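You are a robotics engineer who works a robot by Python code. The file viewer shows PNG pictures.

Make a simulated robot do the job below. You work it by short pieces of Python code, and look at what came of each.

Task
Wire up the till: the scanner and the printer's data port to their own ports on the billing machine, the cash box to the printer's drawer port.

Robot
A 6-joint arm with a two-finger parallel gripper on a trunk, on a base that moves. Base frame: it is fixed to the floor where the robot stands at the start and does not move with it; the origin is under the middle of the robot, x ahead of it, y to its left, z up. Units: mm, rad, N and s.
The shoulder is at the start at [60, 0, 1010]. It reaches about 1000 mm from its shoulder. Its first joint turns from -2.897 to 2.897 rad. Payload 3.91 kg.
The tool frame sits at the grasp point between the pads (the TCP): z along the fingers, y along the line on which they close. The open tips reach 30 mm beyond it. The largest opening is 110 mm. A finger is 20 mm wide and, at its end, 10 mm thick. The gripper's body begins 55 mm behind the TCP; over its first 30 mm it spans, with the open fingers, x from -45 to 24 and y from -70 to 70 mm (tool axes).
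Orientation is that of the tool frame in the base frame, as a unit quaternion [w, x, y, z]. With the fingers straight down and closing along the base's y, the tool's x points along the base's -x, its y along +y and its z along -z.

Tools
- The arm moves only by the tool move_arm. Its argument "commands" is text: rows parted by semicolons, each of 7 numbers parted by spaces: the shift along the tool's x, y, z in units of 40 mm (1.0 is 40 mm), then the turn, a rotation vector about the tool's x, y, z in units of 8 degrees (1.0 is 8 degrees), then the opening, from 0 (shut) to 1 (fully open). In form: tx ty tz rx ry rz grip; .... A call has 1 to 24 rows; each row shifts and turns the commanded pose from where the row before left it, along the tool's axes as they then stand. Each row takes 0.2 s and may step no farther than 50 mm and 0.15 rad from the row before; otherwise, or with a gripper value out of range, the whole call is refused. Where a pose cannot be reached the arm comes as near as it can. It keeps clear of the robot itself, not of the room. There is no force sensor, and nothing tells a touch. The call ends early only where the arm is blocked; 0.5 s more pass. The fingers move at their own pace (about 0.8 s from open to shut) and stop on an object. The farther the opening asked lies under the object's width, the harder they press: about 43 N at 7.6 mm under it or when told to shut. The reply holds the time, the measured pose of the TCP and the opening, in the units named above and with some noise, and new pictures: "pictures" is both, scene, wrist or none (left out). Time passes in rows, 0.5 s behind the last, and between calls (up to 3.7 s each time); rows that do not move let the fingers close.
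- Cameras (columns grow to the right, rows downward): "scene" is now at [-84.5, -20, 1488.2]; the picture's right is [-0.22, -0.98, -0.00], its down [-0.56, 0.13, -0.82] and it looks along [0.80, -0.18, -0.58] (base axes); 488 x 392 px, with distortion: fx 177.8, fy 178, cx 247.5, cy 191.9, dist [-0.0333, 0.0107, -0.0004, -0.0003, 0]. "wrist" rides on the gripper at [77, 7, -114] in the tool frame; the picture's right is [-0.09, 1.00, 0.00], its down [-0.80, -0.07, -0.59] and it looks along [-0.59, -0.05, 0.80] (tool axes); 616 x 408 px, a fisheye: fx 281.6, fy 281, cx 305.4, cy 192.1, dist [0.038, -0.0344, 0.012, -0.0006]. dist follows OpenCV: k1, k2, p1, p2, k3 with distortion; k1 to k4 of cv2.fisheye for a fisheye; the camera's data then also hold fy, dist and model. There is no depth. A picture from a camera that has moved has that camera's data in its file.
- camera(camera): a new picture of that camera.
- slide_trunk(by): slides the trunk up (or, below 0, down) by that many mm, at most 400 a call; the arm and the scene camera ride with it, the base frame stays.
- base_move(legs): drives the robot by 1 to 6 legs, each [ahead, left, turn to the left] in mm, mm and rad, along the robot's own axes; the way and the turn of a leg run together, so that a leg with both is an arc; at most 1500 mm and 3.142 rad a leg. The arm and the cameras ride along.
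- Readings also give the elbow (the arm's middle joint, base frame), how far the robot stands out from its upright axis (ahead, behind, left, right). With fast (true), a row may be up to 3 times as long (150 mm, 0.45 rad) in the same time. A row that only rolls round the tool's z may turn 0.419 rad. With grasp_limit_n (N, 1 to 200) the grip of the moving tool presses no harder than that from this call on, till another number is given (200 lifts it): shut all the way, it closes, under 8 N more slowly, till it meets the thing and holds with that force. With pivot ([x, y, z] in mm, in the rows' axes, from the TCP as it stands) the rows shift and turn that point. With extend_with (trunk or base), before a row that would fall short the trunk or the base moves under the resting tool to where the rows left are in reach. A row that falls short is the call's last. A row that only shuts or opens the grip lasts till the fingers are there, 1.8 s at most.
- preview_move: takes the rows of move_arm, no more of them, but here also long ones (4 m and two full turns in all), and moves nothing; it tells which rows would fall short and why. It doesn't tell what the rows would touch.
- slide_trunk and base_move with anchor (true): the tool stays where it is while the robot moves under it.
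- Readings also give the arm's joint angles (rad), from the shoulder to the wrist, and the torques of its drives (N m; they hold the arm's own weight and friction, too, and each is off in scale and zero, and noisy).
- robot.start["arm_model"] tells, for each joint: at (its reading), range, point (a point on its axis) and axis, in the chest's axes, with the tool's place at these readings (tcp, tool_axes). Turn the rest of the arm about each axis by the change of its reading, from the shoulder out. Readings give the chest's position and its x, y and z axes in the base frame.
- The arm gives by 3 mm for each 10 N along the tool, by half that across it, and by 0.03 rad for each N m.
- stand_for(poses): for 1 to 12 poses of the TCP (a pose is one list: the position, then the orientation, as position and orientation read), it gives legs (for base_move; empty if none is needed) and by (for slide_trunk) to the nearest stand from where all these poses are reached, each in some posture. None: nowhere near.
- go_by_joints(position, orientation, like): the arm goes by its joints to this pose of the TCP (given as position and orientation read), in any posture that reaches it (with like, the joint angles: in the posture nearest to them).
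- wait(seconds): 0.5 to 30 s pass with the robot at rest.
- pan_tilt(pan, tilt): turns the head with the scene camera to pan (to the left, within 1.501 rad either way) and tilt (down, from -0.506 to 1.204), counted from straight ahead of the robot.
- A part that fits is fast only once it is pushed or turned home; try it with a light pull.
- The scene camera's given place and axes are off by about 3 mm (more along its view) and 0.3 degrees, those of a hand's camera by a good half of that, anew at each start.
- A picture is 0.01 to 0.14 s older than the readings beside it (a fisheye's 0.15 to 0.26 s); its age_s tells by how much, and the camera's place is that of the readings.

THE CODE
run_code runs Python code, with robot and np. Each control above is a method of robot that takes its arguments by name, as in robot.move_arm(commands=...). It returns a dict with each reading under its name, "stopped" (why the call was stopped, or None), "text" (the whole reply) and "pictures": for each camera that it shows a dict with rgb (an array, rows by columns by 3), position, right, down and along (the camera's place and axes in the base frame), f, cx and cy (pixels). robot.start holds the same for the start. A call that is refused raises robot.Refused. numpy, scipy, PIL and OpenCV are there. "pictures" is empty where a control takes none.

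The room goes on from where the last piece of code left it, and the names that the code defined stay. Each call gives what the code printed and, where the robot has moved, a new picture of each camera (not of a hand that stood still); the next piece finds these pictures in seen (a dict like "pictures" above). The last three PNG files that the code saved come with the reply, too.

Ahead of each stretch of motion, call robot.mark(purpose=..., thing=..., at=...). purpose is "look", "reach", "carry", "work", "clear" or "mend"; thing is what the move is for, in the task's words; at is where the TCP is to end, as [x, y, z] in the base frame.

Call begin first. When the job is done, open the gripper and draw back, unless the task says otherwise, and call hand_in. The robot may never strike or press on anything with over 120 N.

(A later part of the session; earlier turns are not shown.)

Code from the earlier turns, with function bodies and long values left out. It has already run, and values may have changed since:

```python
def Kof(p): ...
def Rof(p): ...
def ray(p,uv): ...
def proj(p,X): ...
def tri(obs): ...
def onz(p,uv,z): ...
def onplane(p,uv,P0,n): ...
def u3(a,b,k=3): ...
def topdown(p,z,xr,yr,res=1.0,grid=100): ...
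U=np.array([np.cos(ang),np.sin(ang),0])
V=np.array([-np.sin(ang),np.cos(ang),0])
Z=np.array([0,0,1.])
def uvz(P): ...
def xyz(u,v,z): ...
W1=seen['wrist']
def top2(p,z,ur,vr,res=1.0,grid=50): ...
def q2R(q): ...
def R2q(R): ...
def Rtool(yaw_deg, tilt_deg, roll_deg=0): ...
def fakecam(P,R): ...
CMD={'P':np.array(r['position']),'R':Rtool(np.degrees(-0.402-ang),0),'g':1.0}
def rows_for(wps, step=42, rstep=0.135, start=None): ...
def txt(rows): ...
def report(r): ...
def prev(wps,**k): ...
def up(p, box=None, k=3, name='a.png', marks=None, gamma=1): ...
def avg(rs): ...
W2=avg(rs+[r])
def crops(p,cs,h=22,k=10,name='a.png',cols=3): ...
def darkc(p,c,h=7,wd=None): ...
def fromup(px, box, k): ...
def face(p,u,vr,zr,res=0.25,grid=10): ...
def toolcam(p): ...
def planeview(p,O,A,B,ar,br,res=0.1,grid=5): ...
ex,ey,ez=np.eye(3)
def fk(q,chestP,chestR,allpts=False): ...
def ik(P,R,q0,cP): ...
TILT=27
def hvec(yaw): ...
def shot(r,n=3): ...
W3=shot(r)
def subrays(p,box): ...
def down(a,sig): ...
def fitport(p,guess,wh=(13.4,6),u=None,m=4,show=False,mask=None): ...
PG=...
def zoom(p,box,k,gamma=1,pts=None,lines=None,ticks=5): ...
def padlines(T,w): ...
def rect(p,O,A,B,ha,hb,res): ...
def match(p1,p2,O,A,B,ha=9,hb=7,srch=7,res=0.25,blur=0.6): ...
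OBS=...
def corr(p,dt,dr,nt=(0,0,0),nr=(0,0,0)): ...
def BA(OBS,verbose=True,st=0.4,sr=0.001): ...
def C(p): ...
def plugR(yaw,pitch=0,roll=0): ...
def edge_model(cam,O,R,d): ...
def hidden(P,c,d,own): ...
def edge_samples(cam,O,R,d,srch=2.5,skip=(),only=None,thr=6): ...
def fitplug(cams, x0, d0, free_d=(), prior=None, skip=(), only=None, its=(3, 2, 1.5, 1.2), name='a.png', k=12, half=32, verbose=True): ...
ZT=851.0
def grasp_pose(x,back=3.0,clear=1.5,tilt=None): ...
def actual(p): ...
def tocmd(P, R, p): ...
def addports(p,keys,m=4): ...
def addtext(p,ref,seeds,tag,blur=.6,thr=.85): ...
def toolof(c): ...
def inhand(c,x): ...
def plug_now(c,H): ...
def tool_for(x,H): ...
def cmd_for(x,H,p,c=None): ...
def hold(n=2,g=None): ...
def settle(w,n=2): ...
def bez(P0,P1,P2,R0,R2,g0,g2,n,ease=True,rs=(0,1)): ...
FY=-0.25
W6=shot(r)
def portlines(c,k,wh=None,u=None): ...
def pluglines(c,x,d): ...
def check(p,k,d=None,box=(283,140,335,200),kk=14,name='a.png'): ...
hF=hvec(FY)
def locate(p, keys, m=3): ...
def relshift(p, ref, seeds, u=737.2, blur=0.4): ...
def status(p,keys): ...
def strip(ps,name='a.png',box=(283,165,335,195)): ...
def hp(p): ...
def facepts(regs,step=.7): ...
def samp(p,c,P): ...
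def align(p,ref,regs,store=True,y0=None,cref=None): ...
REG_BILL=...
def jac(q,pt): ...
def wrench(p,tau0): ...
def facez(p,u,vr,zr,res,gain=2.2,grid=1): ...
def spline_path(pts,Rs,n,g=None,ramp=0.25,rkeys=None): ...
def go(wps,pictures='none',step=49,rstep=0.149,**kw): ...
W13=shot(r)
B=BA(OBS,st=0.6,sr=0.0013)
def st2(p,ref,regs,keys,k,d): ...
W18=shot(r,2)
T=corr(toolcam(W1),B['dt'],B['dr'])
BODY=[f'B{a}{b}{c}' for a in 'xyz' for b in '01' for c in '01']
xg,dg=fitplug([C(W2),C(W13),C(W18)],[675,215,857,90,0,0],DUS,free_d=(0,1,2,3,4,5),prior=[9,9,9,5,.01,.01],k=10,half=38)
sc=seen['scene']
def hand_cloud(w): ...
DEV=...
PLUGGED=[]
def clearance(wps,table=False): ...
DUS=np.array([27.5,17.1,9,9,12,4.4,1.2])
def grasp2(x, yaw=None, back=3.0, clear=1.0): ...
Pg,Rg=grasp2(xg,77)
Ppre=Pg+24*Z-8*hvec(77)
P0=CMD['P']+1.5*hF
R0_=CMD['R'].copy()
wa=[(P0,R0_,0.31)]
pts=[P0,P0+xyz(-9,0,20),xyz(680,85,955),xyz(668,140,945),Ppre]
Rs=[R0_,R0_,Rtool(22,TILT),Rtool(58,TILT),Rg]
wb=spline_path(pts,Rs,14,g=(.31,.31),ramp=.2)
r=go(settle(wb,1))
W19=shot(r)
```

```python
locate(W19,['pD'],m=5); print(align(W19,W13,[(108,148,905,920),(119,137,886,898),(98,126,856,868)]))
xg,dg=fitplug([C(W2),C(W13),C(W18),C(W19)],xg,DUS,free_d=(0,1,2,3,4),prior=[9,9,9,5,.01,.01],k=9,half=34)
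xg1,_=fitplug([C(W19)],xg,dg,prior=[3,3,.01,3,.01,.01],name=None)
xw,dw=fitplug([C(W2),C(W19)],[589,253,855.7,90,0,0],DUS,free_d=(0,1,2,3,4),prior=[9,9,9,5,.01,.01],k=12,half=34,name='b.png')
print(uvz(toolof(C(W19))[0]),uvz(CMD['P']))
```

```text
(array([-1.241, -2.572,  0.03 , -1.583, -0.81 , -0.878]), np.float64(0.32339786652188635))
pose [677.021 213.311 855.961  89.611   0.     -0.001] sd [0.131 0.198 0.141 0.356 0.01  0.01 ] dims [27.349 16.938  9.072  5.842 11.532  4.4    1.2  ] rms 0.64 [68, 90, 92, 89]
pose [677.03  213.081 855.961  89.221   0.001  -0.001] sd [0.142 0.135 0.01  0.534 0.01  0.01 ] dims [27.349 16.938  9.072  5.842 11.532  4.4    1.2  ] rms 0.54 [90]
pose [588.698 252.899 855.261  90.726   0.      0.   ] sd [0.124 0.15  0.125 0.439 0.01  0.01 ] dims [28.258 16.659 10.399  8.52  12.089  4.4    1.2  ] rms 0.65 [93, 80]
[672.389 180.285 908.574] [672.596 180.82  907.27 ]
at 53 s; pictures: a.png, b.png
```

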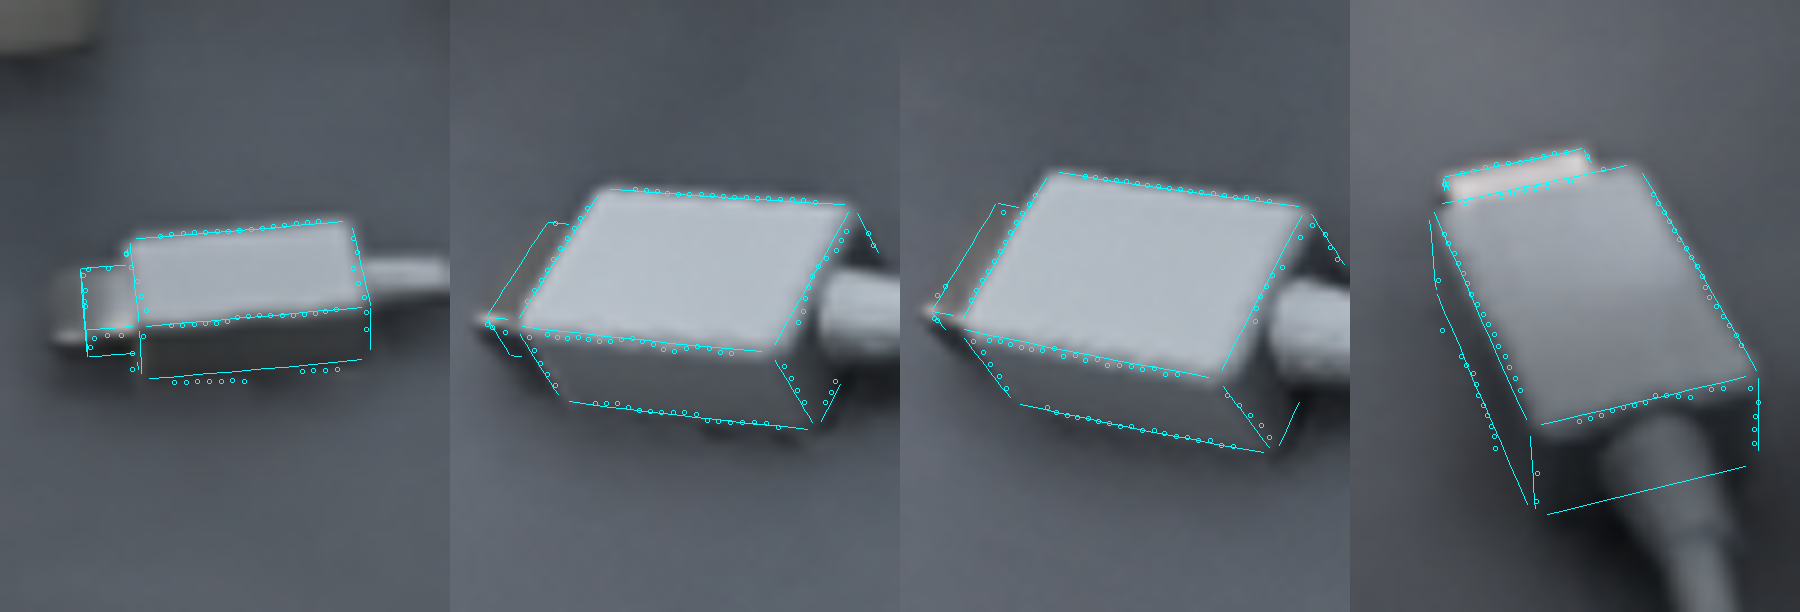

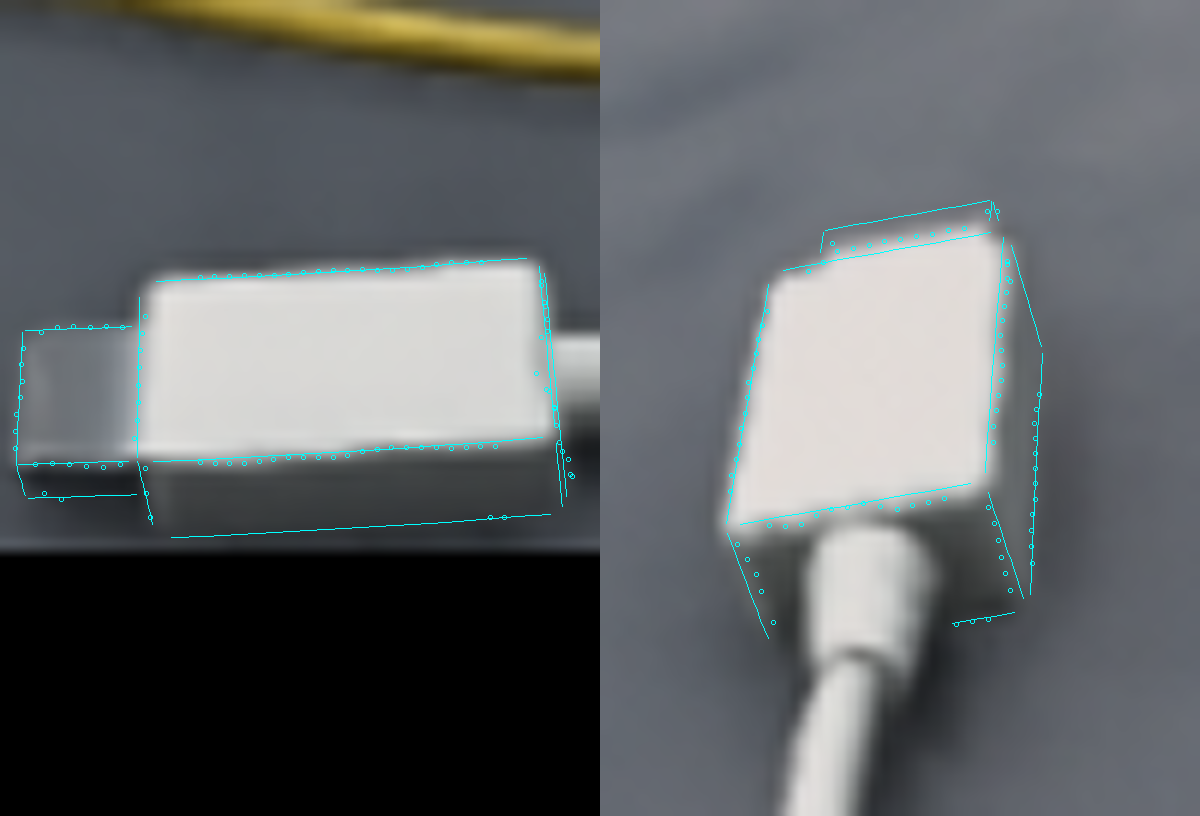

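```python
DUS=np.array([27.6,16.9,9.6,5.8,11.8,4.4,1.2]); ZPU=855.7
xg1,_=fitplug([C(W19)],[677,213.3,ZPU,89.4,0,0],DUS,prior=[3,3,.01,3,.01,.01],name=None)
Pg,Rg=grasp2(xg1,77,clear=1.0); Pa,Ra=toolof(C(W19)); Pc=CMD['P']+(Pg-Pa); Rc=Rg@Ra.T@CMD['R']; print(uvz(Pg),uvz(Pc),clearance([(Pg,Rg,.31)]))
r=go([(Pc+7*Z,Rc,.31,20),(Pc,Rc,.31),(Pc,Rc,.31),(Pc,Rc,0)]); W20=shot(r)
locate(W20,['pD'],m=6); print(align(W20,W19,[(108,148,905,920),(119,137,886,898),(98,126,856,868)])); print(uvz(toolof(C(W20))[0]))
x20,_=fitplug([C(W20)],np.r_[uvz(toolof(C(W20))[0]+25.5*hvec(77))[:2],ZPU,77,0,0],DUS,prior=[3,3,.01,1,.01,.01],k=14,half=34)
```

```text
pose [677.064 213.412 855.7    89.246   0.      0.   ] sd [0.154 0.183 0.01  0.559 0.01  0.01 ] dims [27.6 16.9  9.6  5.8 11.8  4.4  1.2] rms 0.64 [90]
[674.074 188.204 883.27 ] [674.281 188.739 881.966] {'printer': 7.3, 'table': 1.0}
t 55.1 stopped None uvz [672.796 190.66  882.1  ] err uvz [-1.485  1.921  0.134] rot err deg(uvz) [-0.225 -0.18   0.096] w 15.8
 q [-0.169, 0.791, 0.0, 1.41, 0.595, 0.841, -1.555] tau [-0.04, -20.54, -0.19, -5.25, -0.24, 0.1, -0.01] chest [99.5, 27.3, 1009.8]
(array([-0.331, -0.813,  0.042, -0.346, -0.953,  0.046]), np.float64(0.3725466668376015))
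[672.847 189.147 882.283]
pose [678.805 213.858 855.7    77.37   -0.     -0.   ] sd [0.    0.219 0.01  0.331 0.01  0.01 ] dims [27.6 16.9  9.6  5.8 11.8  4.4  1.2] rms 1.07 [76]
at 55 s; pictures: scene, wrist, a.png
```

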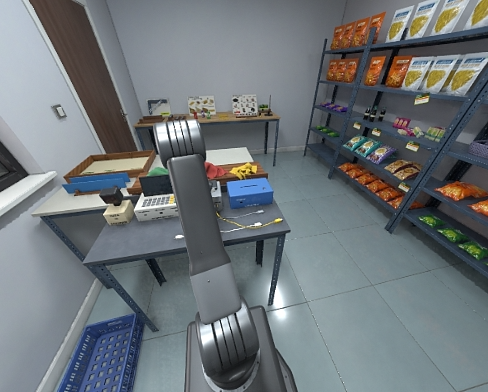

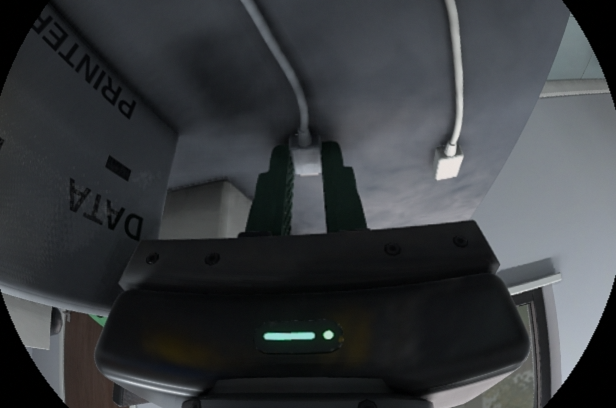

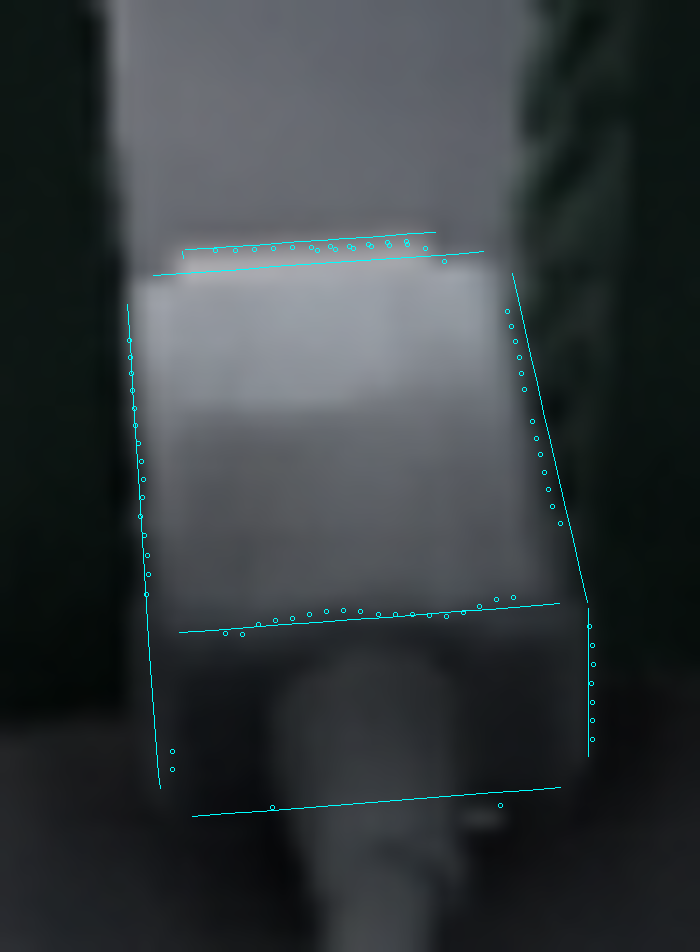

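```python
xw20,_=fitplug([C(W20)],[588.7,252.9,855.7,90.7,0,0],DUS,prior=[.01,.01,3,.01,.01,.01],name=None,only=BODY)
xw19,_=fitplug([C(W19)],[588.7,252.9,855.7,90.7,0,0],DUS,prior=[.01,.01,3,.01,.01,.01],name=None,only=BODY)
H=inhand(C(W20),x20); print(H[0])
pt=uvz(B['X']['scan'])
Pc,Rc=tool_for([pt[0]-21,pt[1]-1.5,pt[2]-0.5,FY,0,0],H); print(uvz(Pc))
P0=CMD['P'].copy(); R0_=CMD['R'].copy()
pts=[P0,xyz(671,203,902),xyz(668,290,914),xyz(668,410,917),xyz(668,500,919),xyz(676,536,920),Pc]
Rs=[R0_,R0_,Rtool(76,TILT),Rtool(62,TILT),Rtool(32,TILT),Rtool(9,TILT),Rc]
w=spline_path(pts,Rs,20,ramp=.2); print(clearance(w),len(rows_for(w,49,.149)[0]))
robot.mark(purpose="carry",thing="grey data lead's plug to the scanner's data port",at=[float(a) for a in Pc+21*U])
r=go(settle(w,1),pictures='scene'); W21=shot(r); up(W21)
sc=r['pictures']['scene']; top2(sc,857,(500,780),(-320,420),0.4,50).save('b.png')
```

```text
pose [588.698 252.9   855.688  90.7    -0.      0.   ] sd [0.01  0.01  0.109 0.01  0.01  0.01 ] dims [27.6 16.9  9.6  5.8 11.8  4.4  1.2] rms 0.7 [66]
pose [588.7   252.9   855.455  90.7     0.      0.   ] sd [0.01 0.01 0.18 0.01 0.01 0.01] dims [27.6 16.9  9.6  5.8 11.8  4.4  1.2] rms 0.92 [66]
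[-10.657  -0.414  35.2  ]
[691.167 541.908 917.761]
{'scanner': 23.3, 'printer': 8.7, 'table': 4.8} 22
t 60.8 stopped None uvz [690.094 543.507 918.1  ] err uvz [-1.073  1.6    0.339] rot err deg(uvz) [-0.068 -0.195  0.051] w 15.8
 q [-0.89, 1.026, 0.0, 0.986, -0.478, 0.88, 1.162] tau [0.17, -26.62, -0.3, -6.99, -1.11, -0.23, -0.03] chest [100.0, 27.5, 1010.6]
at 61 s; pictures: scene, wrist, a.png, b.png
```

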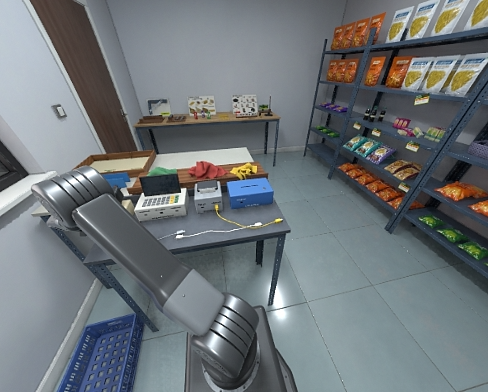

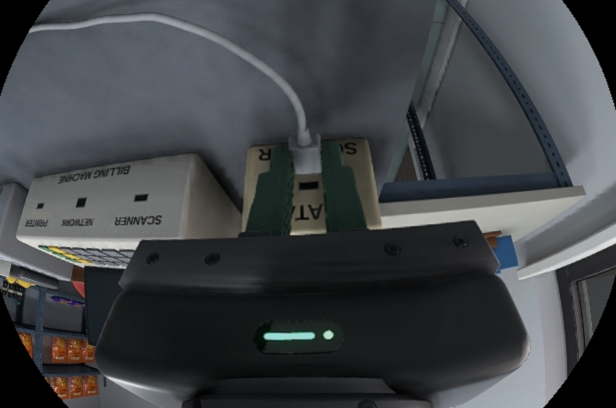

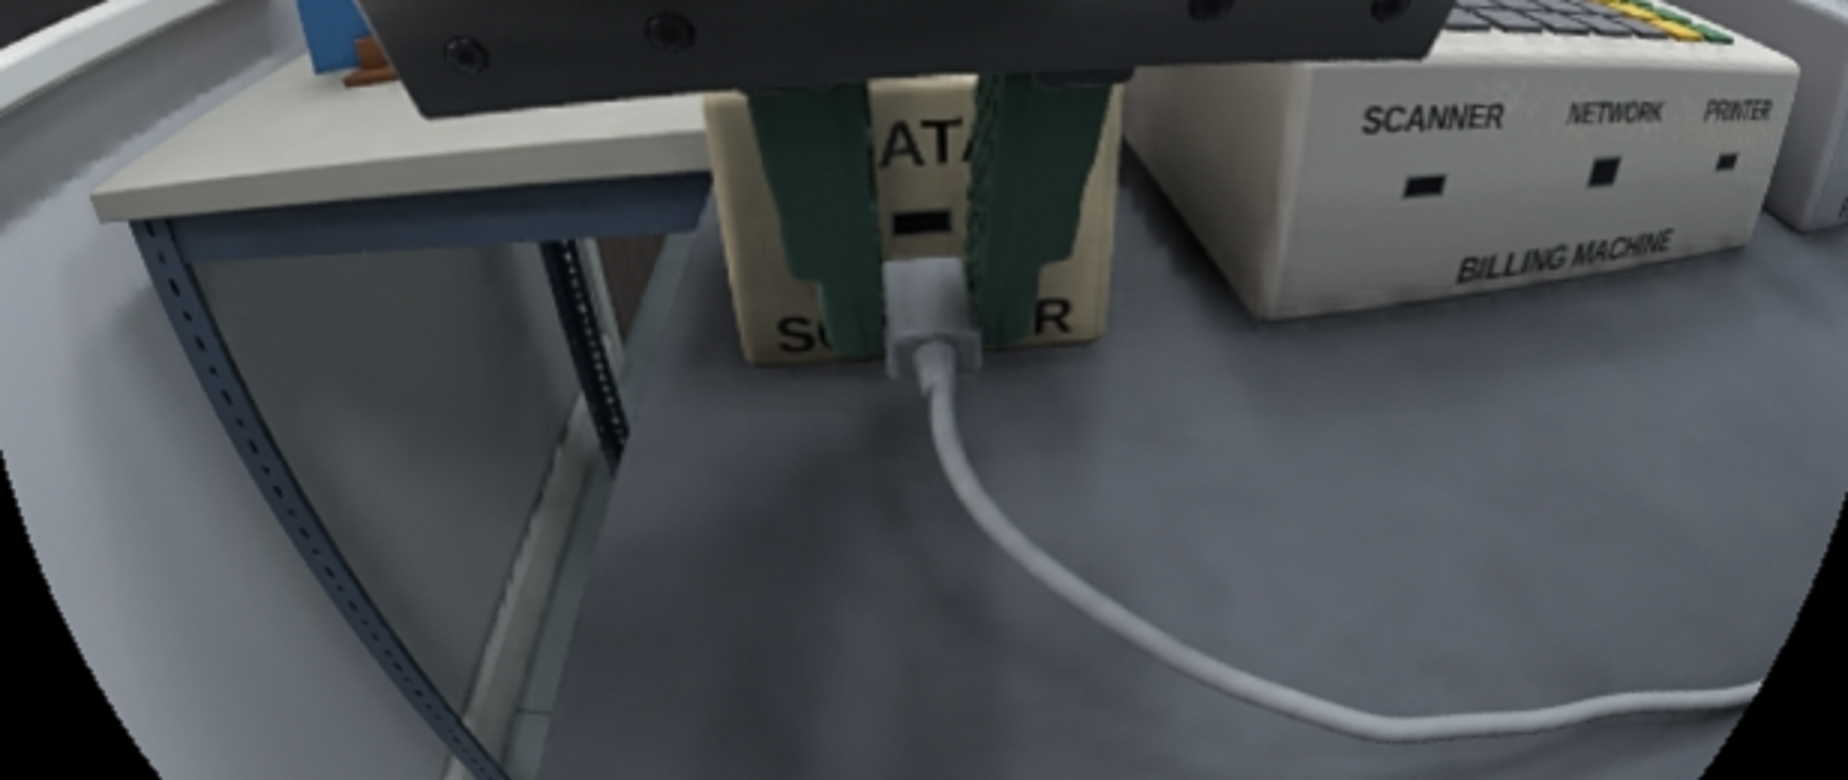

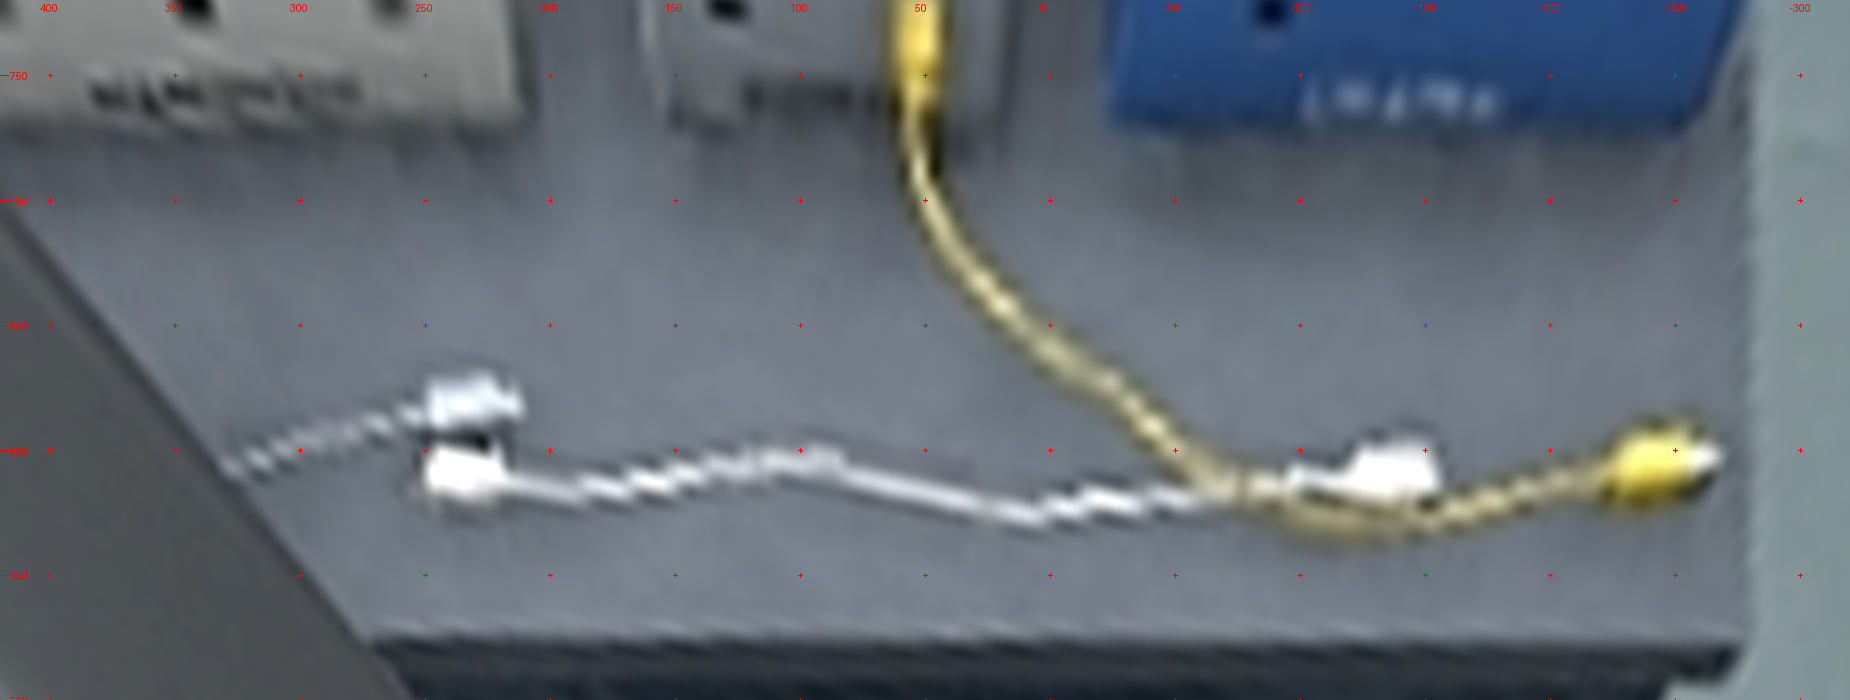

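```python
addports(W21,['bS','net','bP'],m=4); addports(W21,['scan'],m=2)
addtext(W21,W3,[(418,912),(394,912),(348,912),(335,912),(376,862),(358,862),(340,862),(322,862)],'a',blur=.9)
OBS=[o for o in OBS if not(o[0]=='scan' and o[1] is W6)]
def reBA():
    global B
    old=B; B=BA(OBS,verbose=False,st=0.6,sr=0.0013)
    for q,n_ in zip(old['views'],old['N']):
        if not any(q is v for v in B['views']): B['views'].append(q); B['N']=np.vstack([B['N'],n_])
    print('dt',B['dt'],'dr',B['dr']*1e3,'face',B['face'],{k:uvz(B['X'][k]).round(2).tolist() for k in PG})
reBA()
print(plug_now(C(W21),H)); check(W21,'scan',d=DUS,box=(283,125,335,200),kk=12)
for nm,p in [('W20',W20),('W21',W21)]: print(nm,p['rgb'][168:182,304:315].mean((1,2)).round(), p['rgb'][168:182,293:296].mean((1,2)).round())
```

```text
bS [140.493 197.388] vs model [-1.113 -0.637] size [13.442  5.777  0.626] res 2.2
net [ 80.718 202.099] vs model [-1.401 -0.769] size [13.257  9.407  0.578] res 2.1
bP [ 39.851 205.483] vs model [-1.842 -1.044] size [13.514  6.002  0.491] res 2.2
scan [308.208 185.257] vs model [-1.349 -0.396] size [13.522  5.656  0.706] res 4.3
418 912 (0.95, array([-0.95, -0.44]))
394 912 (0.94, array([-0.85, -0.6 ]))
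348 912 (0.98, array([-1.04, -0.6 ]))
335 912 (0.98, array([-1.1 , -0.64]))
376 862 (0.96, array([-1.02, -0.49]))
358 862 (0.95, array([-1.03, -0.5 ]))
340 862 (0.93, array([-1.18, -0.75]))
322 862 (0.93, array([-1.26, -0.65]))
dt [ 0.372 -2.672 -2.864] dr [-1.679 -3.712 -1.787] face [735.806   5.667 891.91 ] {'scan': [737.34, 541.82, 891.94], 'bS': [736.51, 406.78, 891.86], 'net': [735.94, 331.79, 891.88], 'bP': [735.62, 256.6, 892.0], 'pD': [735.12, 127.67, 891.92], 'pDr': [734.73, 55.49, 891.89], 'cash': [733.91, -78.83, 891.89]}
[714.399 543.083 891.808  -0.181  -0.03   -0.056]
W20 [153. 155. 157. 158. 162. 169. 162. 131. 107. 104. 107. 107. 108. 108.] [86. 80. 80. 86. 90. 87. 78. 72. 71. 75. 75. 80. 87. 92.]
W21 [113. 116. 118. 119. 116. 101.  73.  62.  61.  61.  60.  60.  59.  47.] [59. 56. 58. 59. 60. 63. 57. 51. 47. 45. 48. 50. 54. 58.]
at 61 s; pictures: a.png
```

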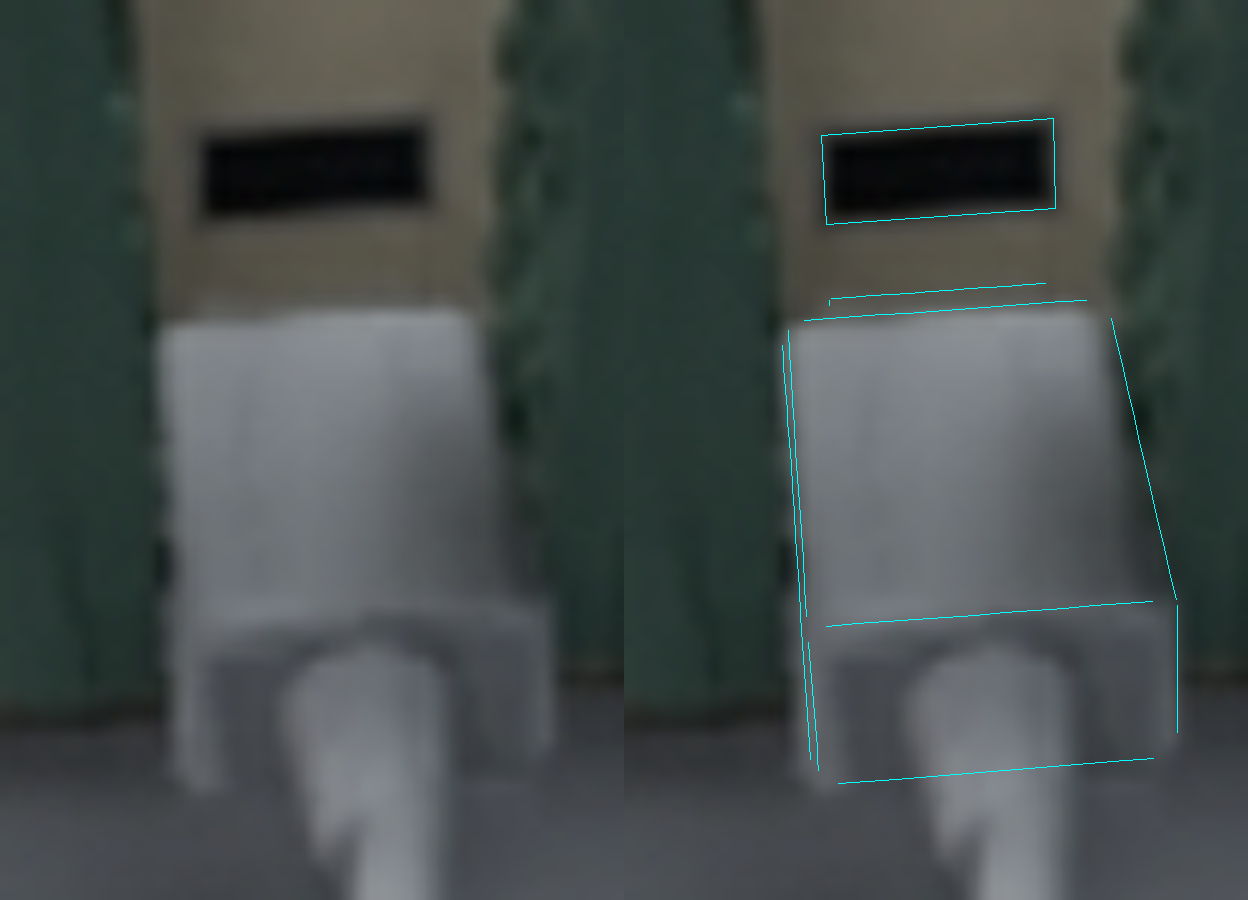

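```python
x21,_=fitplug([C(W21)],plug_now(C(W21),H),DUS,prior=[3,3,.01,.01,.01,.01],only=BODY,name='b.png',k=14,half=34)
H=inhand(C(W21),x21); print(H[0])
pt=uvz(B['X']['scan']); BIAS=np.array([0.4,-0.2,0.45])
tgt=pt+BIAS; dlt=np.array([tgt[0]-9-1.8,tgt[1],tgt[2]])-x21[:3]; print(dlt)
robot.mark(purpose="work",thing="grey lead's plug into the scanner's data port",at=[float(a) for a in CMD['P']+(tgt[0]-x21[0])*U])
P0=CMD['P'].copy(); lat=dlt[1]*V+dlt[2]*Z
r=go(settle([(P0+dlt[0]*.5*U+lat,CMD['R'],0,7),(P0+dlt[0]*U+lat,CMD['R'],0,4)],1)); W22=shot(r,2)
tau0=np.array(W22['tau'])
st2(W22,W21,REG_BILL+[(571,580,856,868),(505,514,856,868),(539,546,907,919)],['bS','net','bP'],'scan',DUS)
```

```text
pose [713.805 543.257 891.808  -0.18   -0.03   -0.056] sd [0.154 0.114 0.01  0.01  0.01  0.01 ] dims [27.6 16.9  9.6  5.8 11.8  4.4  1.2] rms 0.65 [95]
[-10.127  -0.242  34.932]
[13.138 -1.637  0.584]
t 61.7 stopped None uvz [703.645 543.114 919.4  ] err uvz [-0.66   2.843  1.054] rot err deg(uvz) [-0.09  -0.085  0.046] w 15.8
 q [-0.874, 1.045, 0.0, 0.944, -0.466, 0.895, 1.133] tau [-0.21, -26.79, -0.26, -6.91, -1.23, -0.29, 0.0] chest [100.2, 27.5, 1010.6]
bad net 18.051239105045884
plug [725.657 540.657 892.85   -0.226  -0.064  -0.078] port [737.343 541.82  891.942] fit 0.21
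push F uvz [0. 0. 0.] M about tip [0. 0. 0.] | force-only at tip [0. 0. 0.] resid [0. 0. 0. 0. 0. 0.]
at 62 s; pictures: scene, wrist, b.png, a.png
```

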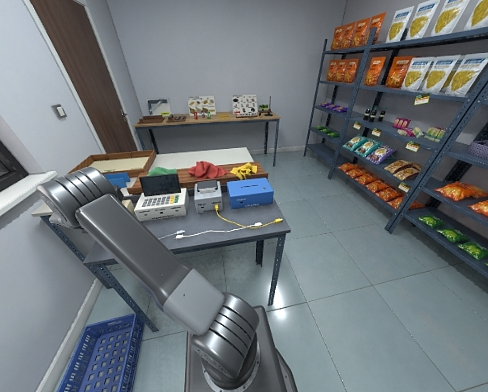

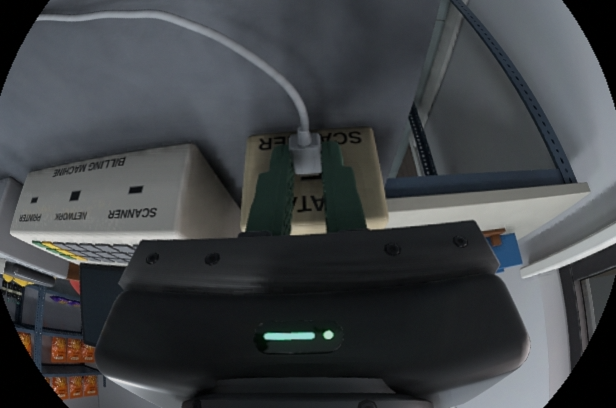

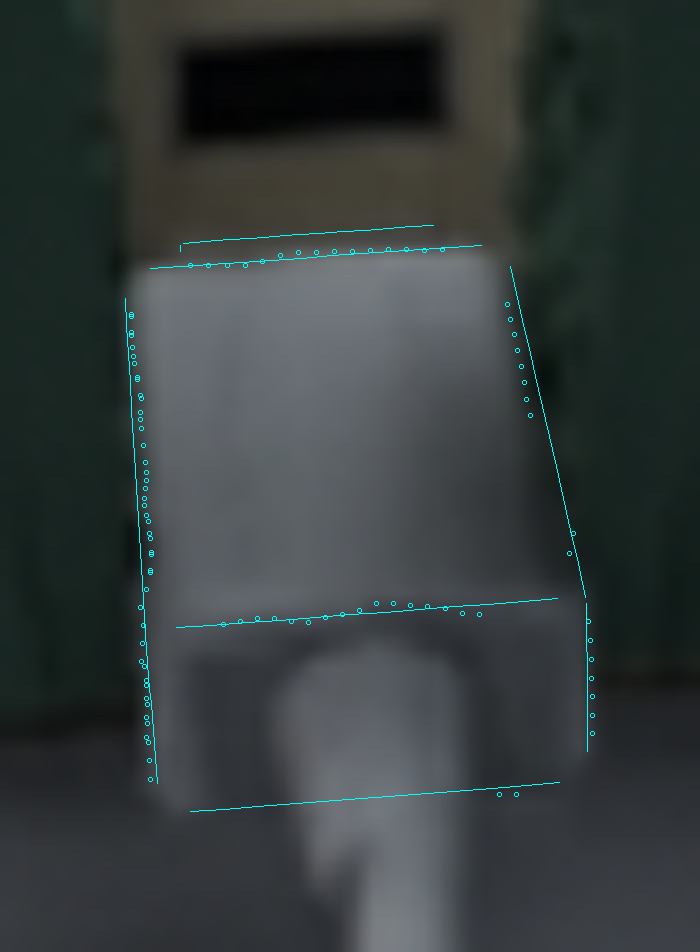

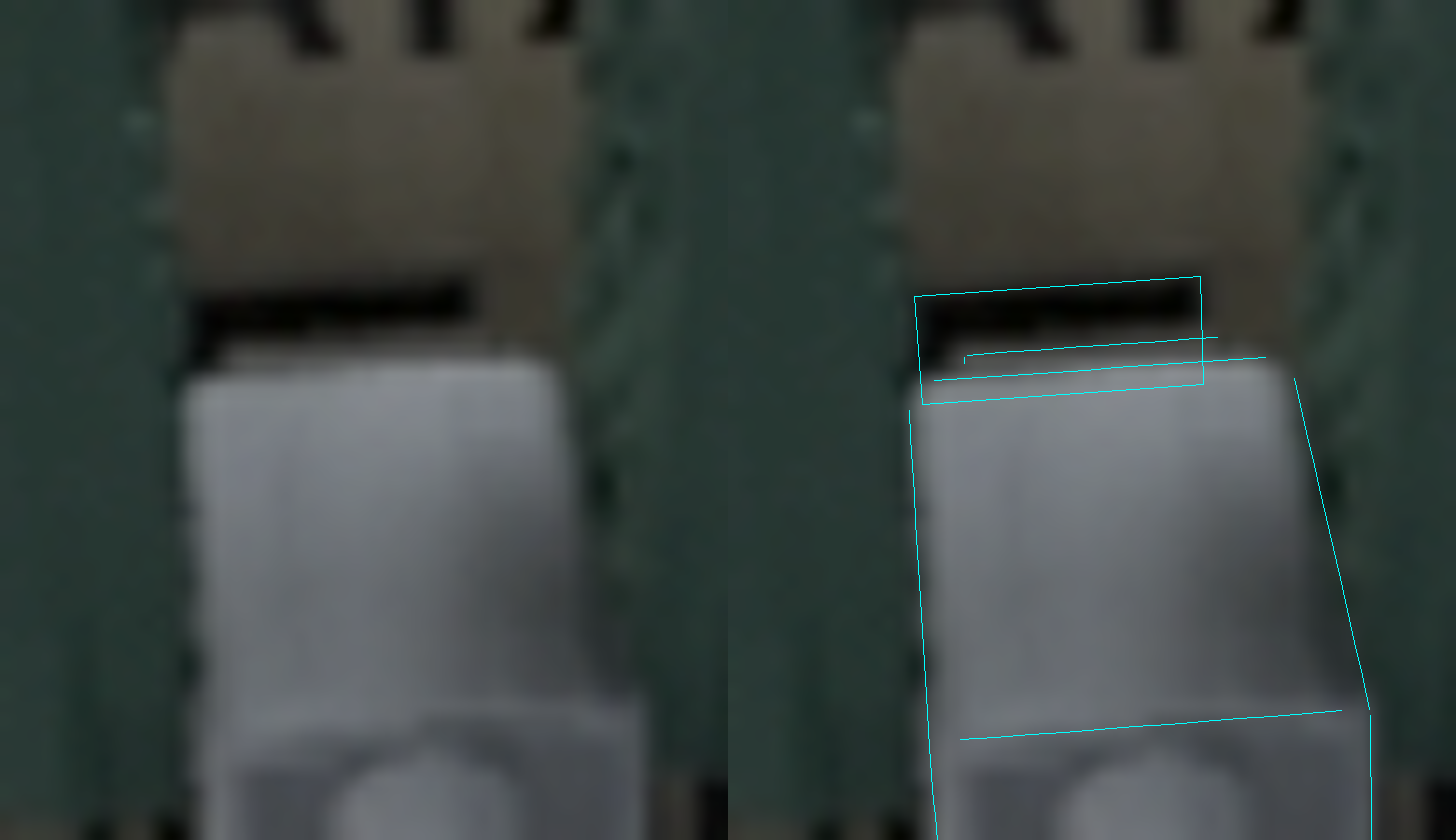

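```python
P0=CMD['P'].copy(); lat=1.2*V-0.75*Z
r=go([(P0+1.2*hF+lat,CMD['R'],0),(P0+7.5*hF+lat,CMD['R'],0,2.2)]); W23=shot(r,2)
REG_S2=REG_BILL+[(539,546,907,919)]
st2(W23,W22,REG_S2,['bS','net','bP'],'scan',DUS)
```

```text
t 62.9 stopped None uvz [707.623 542.208 918.9  ] err uvz [-4.181  0.77   1.304] rot err deg(uvz) [-0.271  0.246  0.026] w 15.8
 q [-0.869, 1.059, 0.0, 0.915, -0.452, 0.913, 1.114] tau [2.97, -26.81, -0.4, -9.32, -2.03, -1.31, -0.07] chest [98.7, 27.6, 1009.9]
plug [731.282 541.908 892.611  -0.211  -0.387  -0.12 ] port [737.343 541.82  891.942] fit 0.2
push F uvz [10.159  2.942 -0.471] M about tip [-0.212  0.775 -0.103] | force-only at tip [ 8.957  1.869 -1.058] resid [ 0.028  0.03  -0.169  0.248  0.174 -0.028]
at 63 s; pictures: scene, wrist, a.png
```

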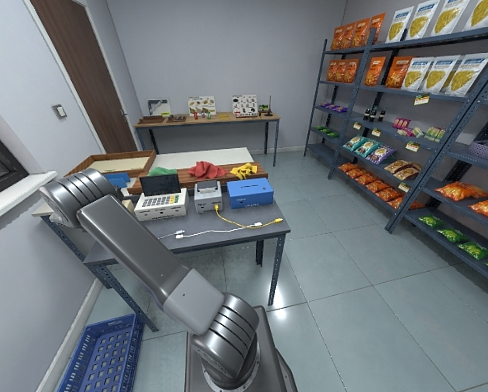

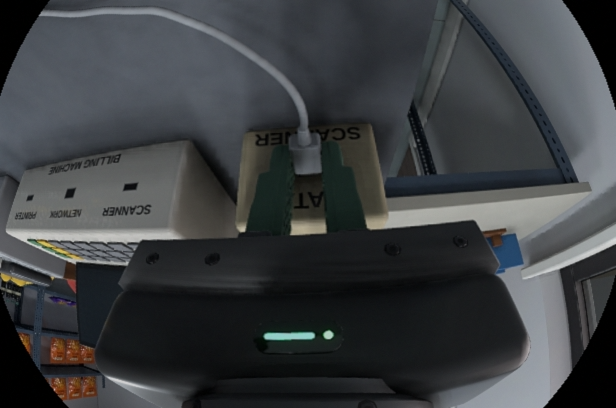

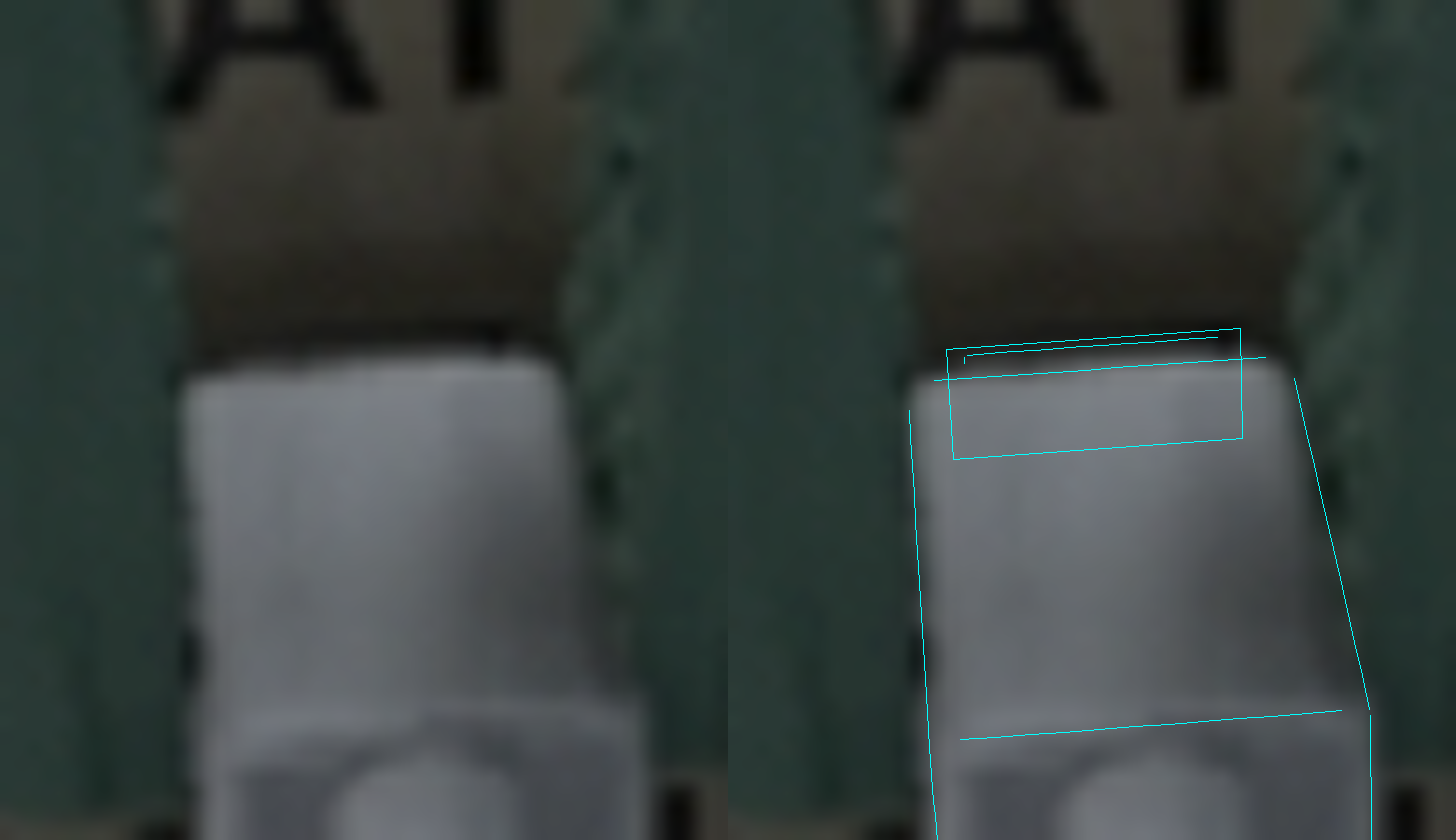

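```python
P0=CMD['P'].copy()
r=go([(P0+5*hF,CMD['R'],0,1.7)]); W24=shot(r,2)
st2(W24,W23,REG_S2,['bS','net','bP'],'scan',DUS)
```

```text
t 63.8 stopped None uvz [712.6   543.797 918.7  ] err uvz [-4.205  2.381  1.104] rot err deg(uvz) [-0.372  0.453 -0.229] w 15.8
 q [-0.864, 1.068, 0.0, 0.894, -0.445, 0.925, 1.1] tau [3.57, -26.94, -0.31, -9.51, -2.48, -1.68, 0.01] chest [98.6, 27.6, 1009.9]
plug [735.115 541.74  892.605  -0.311  -0.68   -0.312] port [737.343 541.82  891.942] fit 0.22
push F uvz [10.308  1.972 -1.156] M about tip [ 0.013 -0.082 -0.054] | force-only at tip [10.444  1.99  -1.09 ] resid [-0.001 -0.     0.002 -0.001 -0.006  0.055]
at 64 s; pictures: scene, wrist, a.png
```

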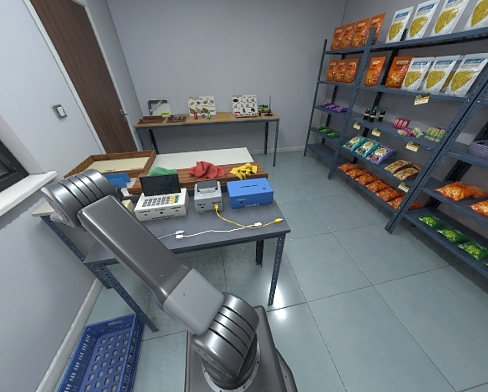

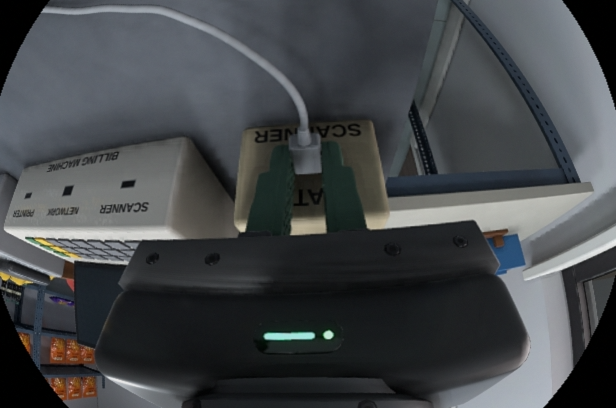

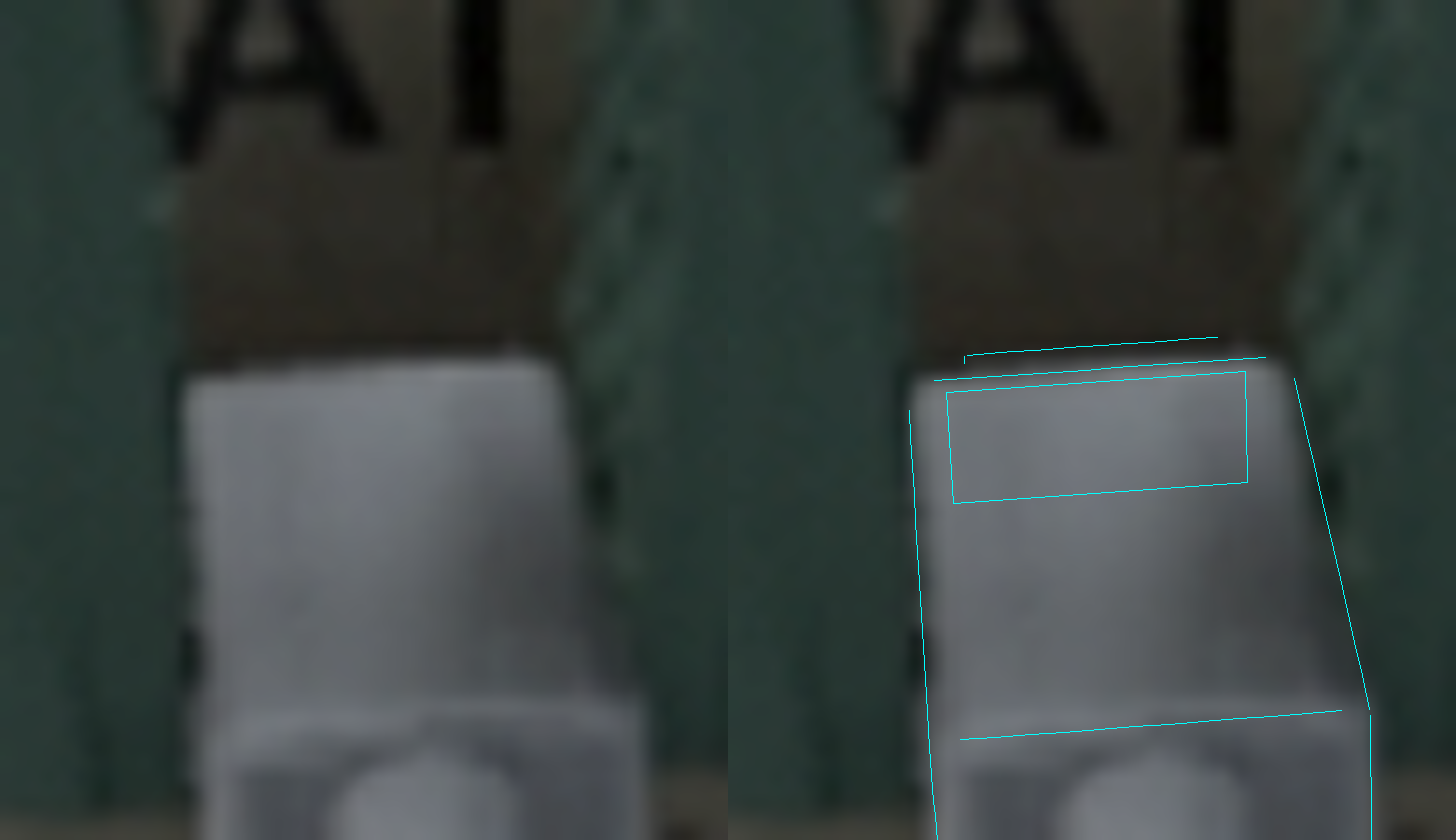

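```python
P0=CMD['P'].copy()
r=go([(P0+6.5*hF,CMD['R'],0,2.2)]); W25=shot(r,2)
st2(W25,W24,REG_S2,['bS','net','bP'],'scan',DUS)
```

```text
t 64.6 stopped None uvz [713.624 542.93  918.4  ] err uvz [-9.681  1.542  0.804] rot err deg(uvz) [-0.361  0.824 -0.087] w 15.8
 q [-0.86, 1.075, 0.0, 0.876, -0.435, 0.937, 1.087] tau [8.51, -26.93, -0.31, -12.13, -3.76, -2.98, -0.08] chest [97.6, 28.5, 1010.2]
plug [737.554 541.802 892.615  -0.296  -0.737  -0.28 ] port [737.343 541.82  891.942] fit 0.18
push F uvz [22.708  3.528 -2.162] M about tip [-0.036  0.383 -0.023] | force-only at tip [22.165  3.107 -2.415] resid [ 0.025  0.004 -0.073  0.162  0.057 -0.007]
at 65 s; pictures: scene, wrist, a.png
```

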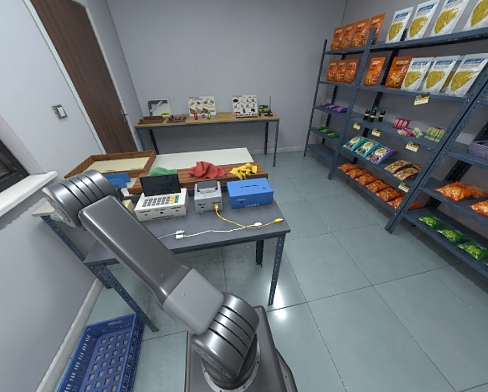

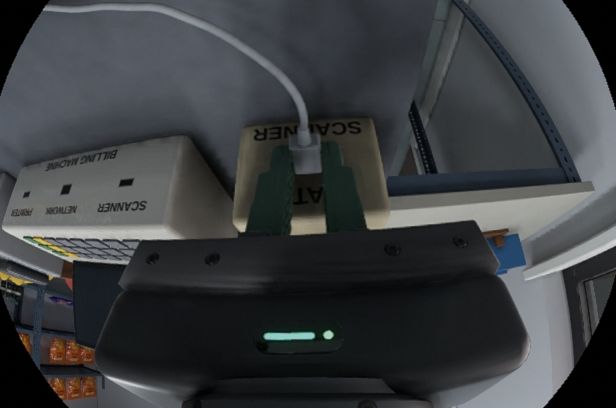

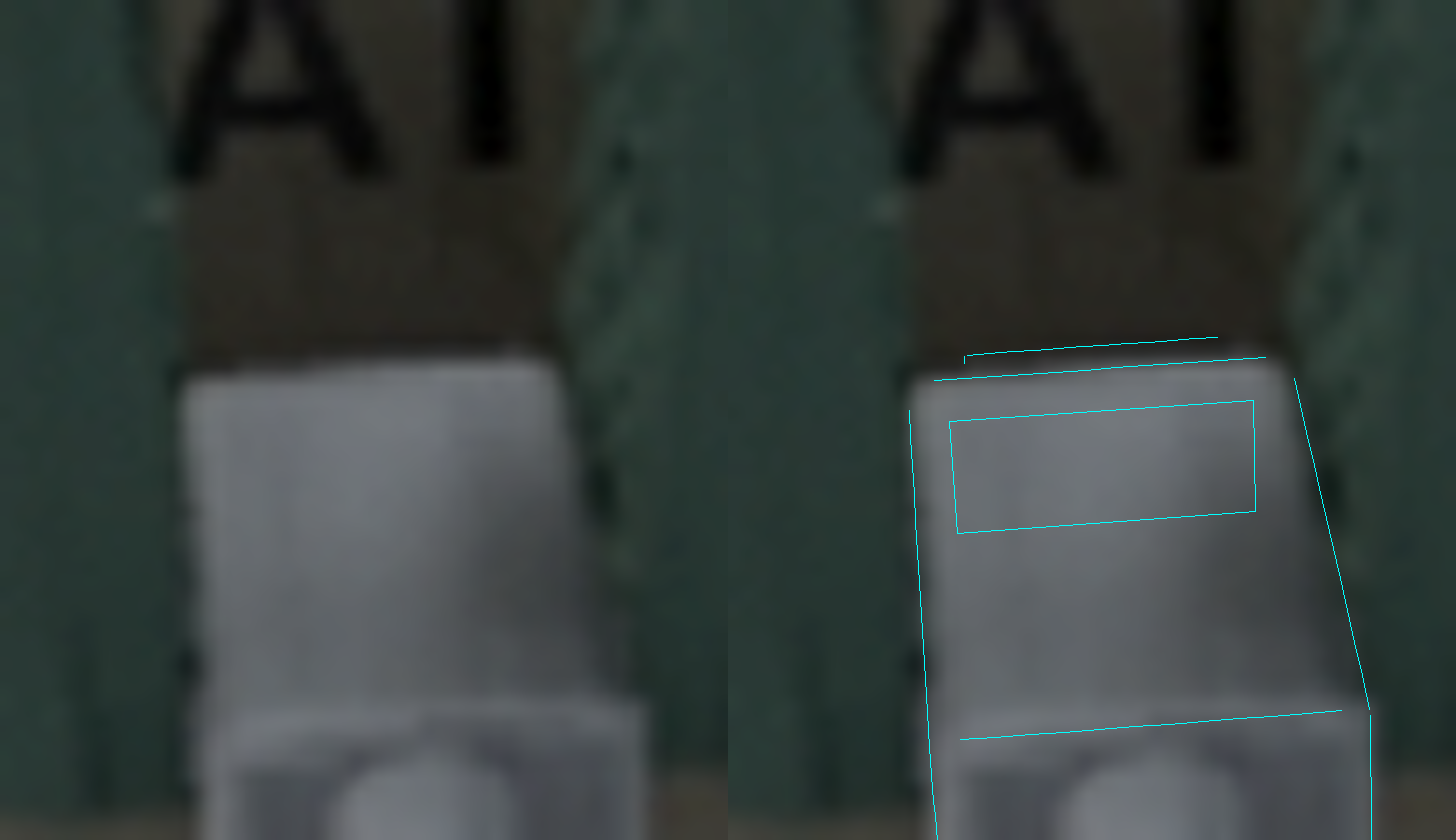

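```python
P0=CMD['P'].copy()
r=go([(P0-8.0*hF,CMD['R'],0,4)],pictures='scene'); W26=shot(r,2)
st2(W26,W25,REG_S2,['bS','net','bP'],'scan',DUS)
sc=r['pictures']['scene']; top2(sc,858,(520,700),(140,400),0.2,10).save('b.png')
print(uvz(onz(sc,(181,231),858)))
```

```text
t 65.3 stopped None uvz [713.256 542.773 918.   ] err uvz [-2.048  1.35   0.404] rot err deg(uvz) [-0.086  0.029 -0.069] w 15.8
 q [-0.864, 1.066, 0.0, 0.902, -0.454, 0.913, 1.11] tau [1.56, -25.78, -0.22, -7.1, -1.53, -0.74, -0.02] chest [98.8, 28.6, 1010.4]
plug [737.62  541.799 892.596  -0.374  -0.386  -0.206] port [737.343 541.82  891.942] fit 0.16
push F uvz [ 3.46  -0.415 -2.044] M about tip [ 0.212 -0.235  0.138] | force-only at tip [ 3.974  0.231 -1.805] resid [ 0.01  -0.035  0.088 -0.011 -0.126 -0.014]
[619.881 227.149 858.   ]
at 65 s; pictures: scene, wrist, a.png, b.png
```

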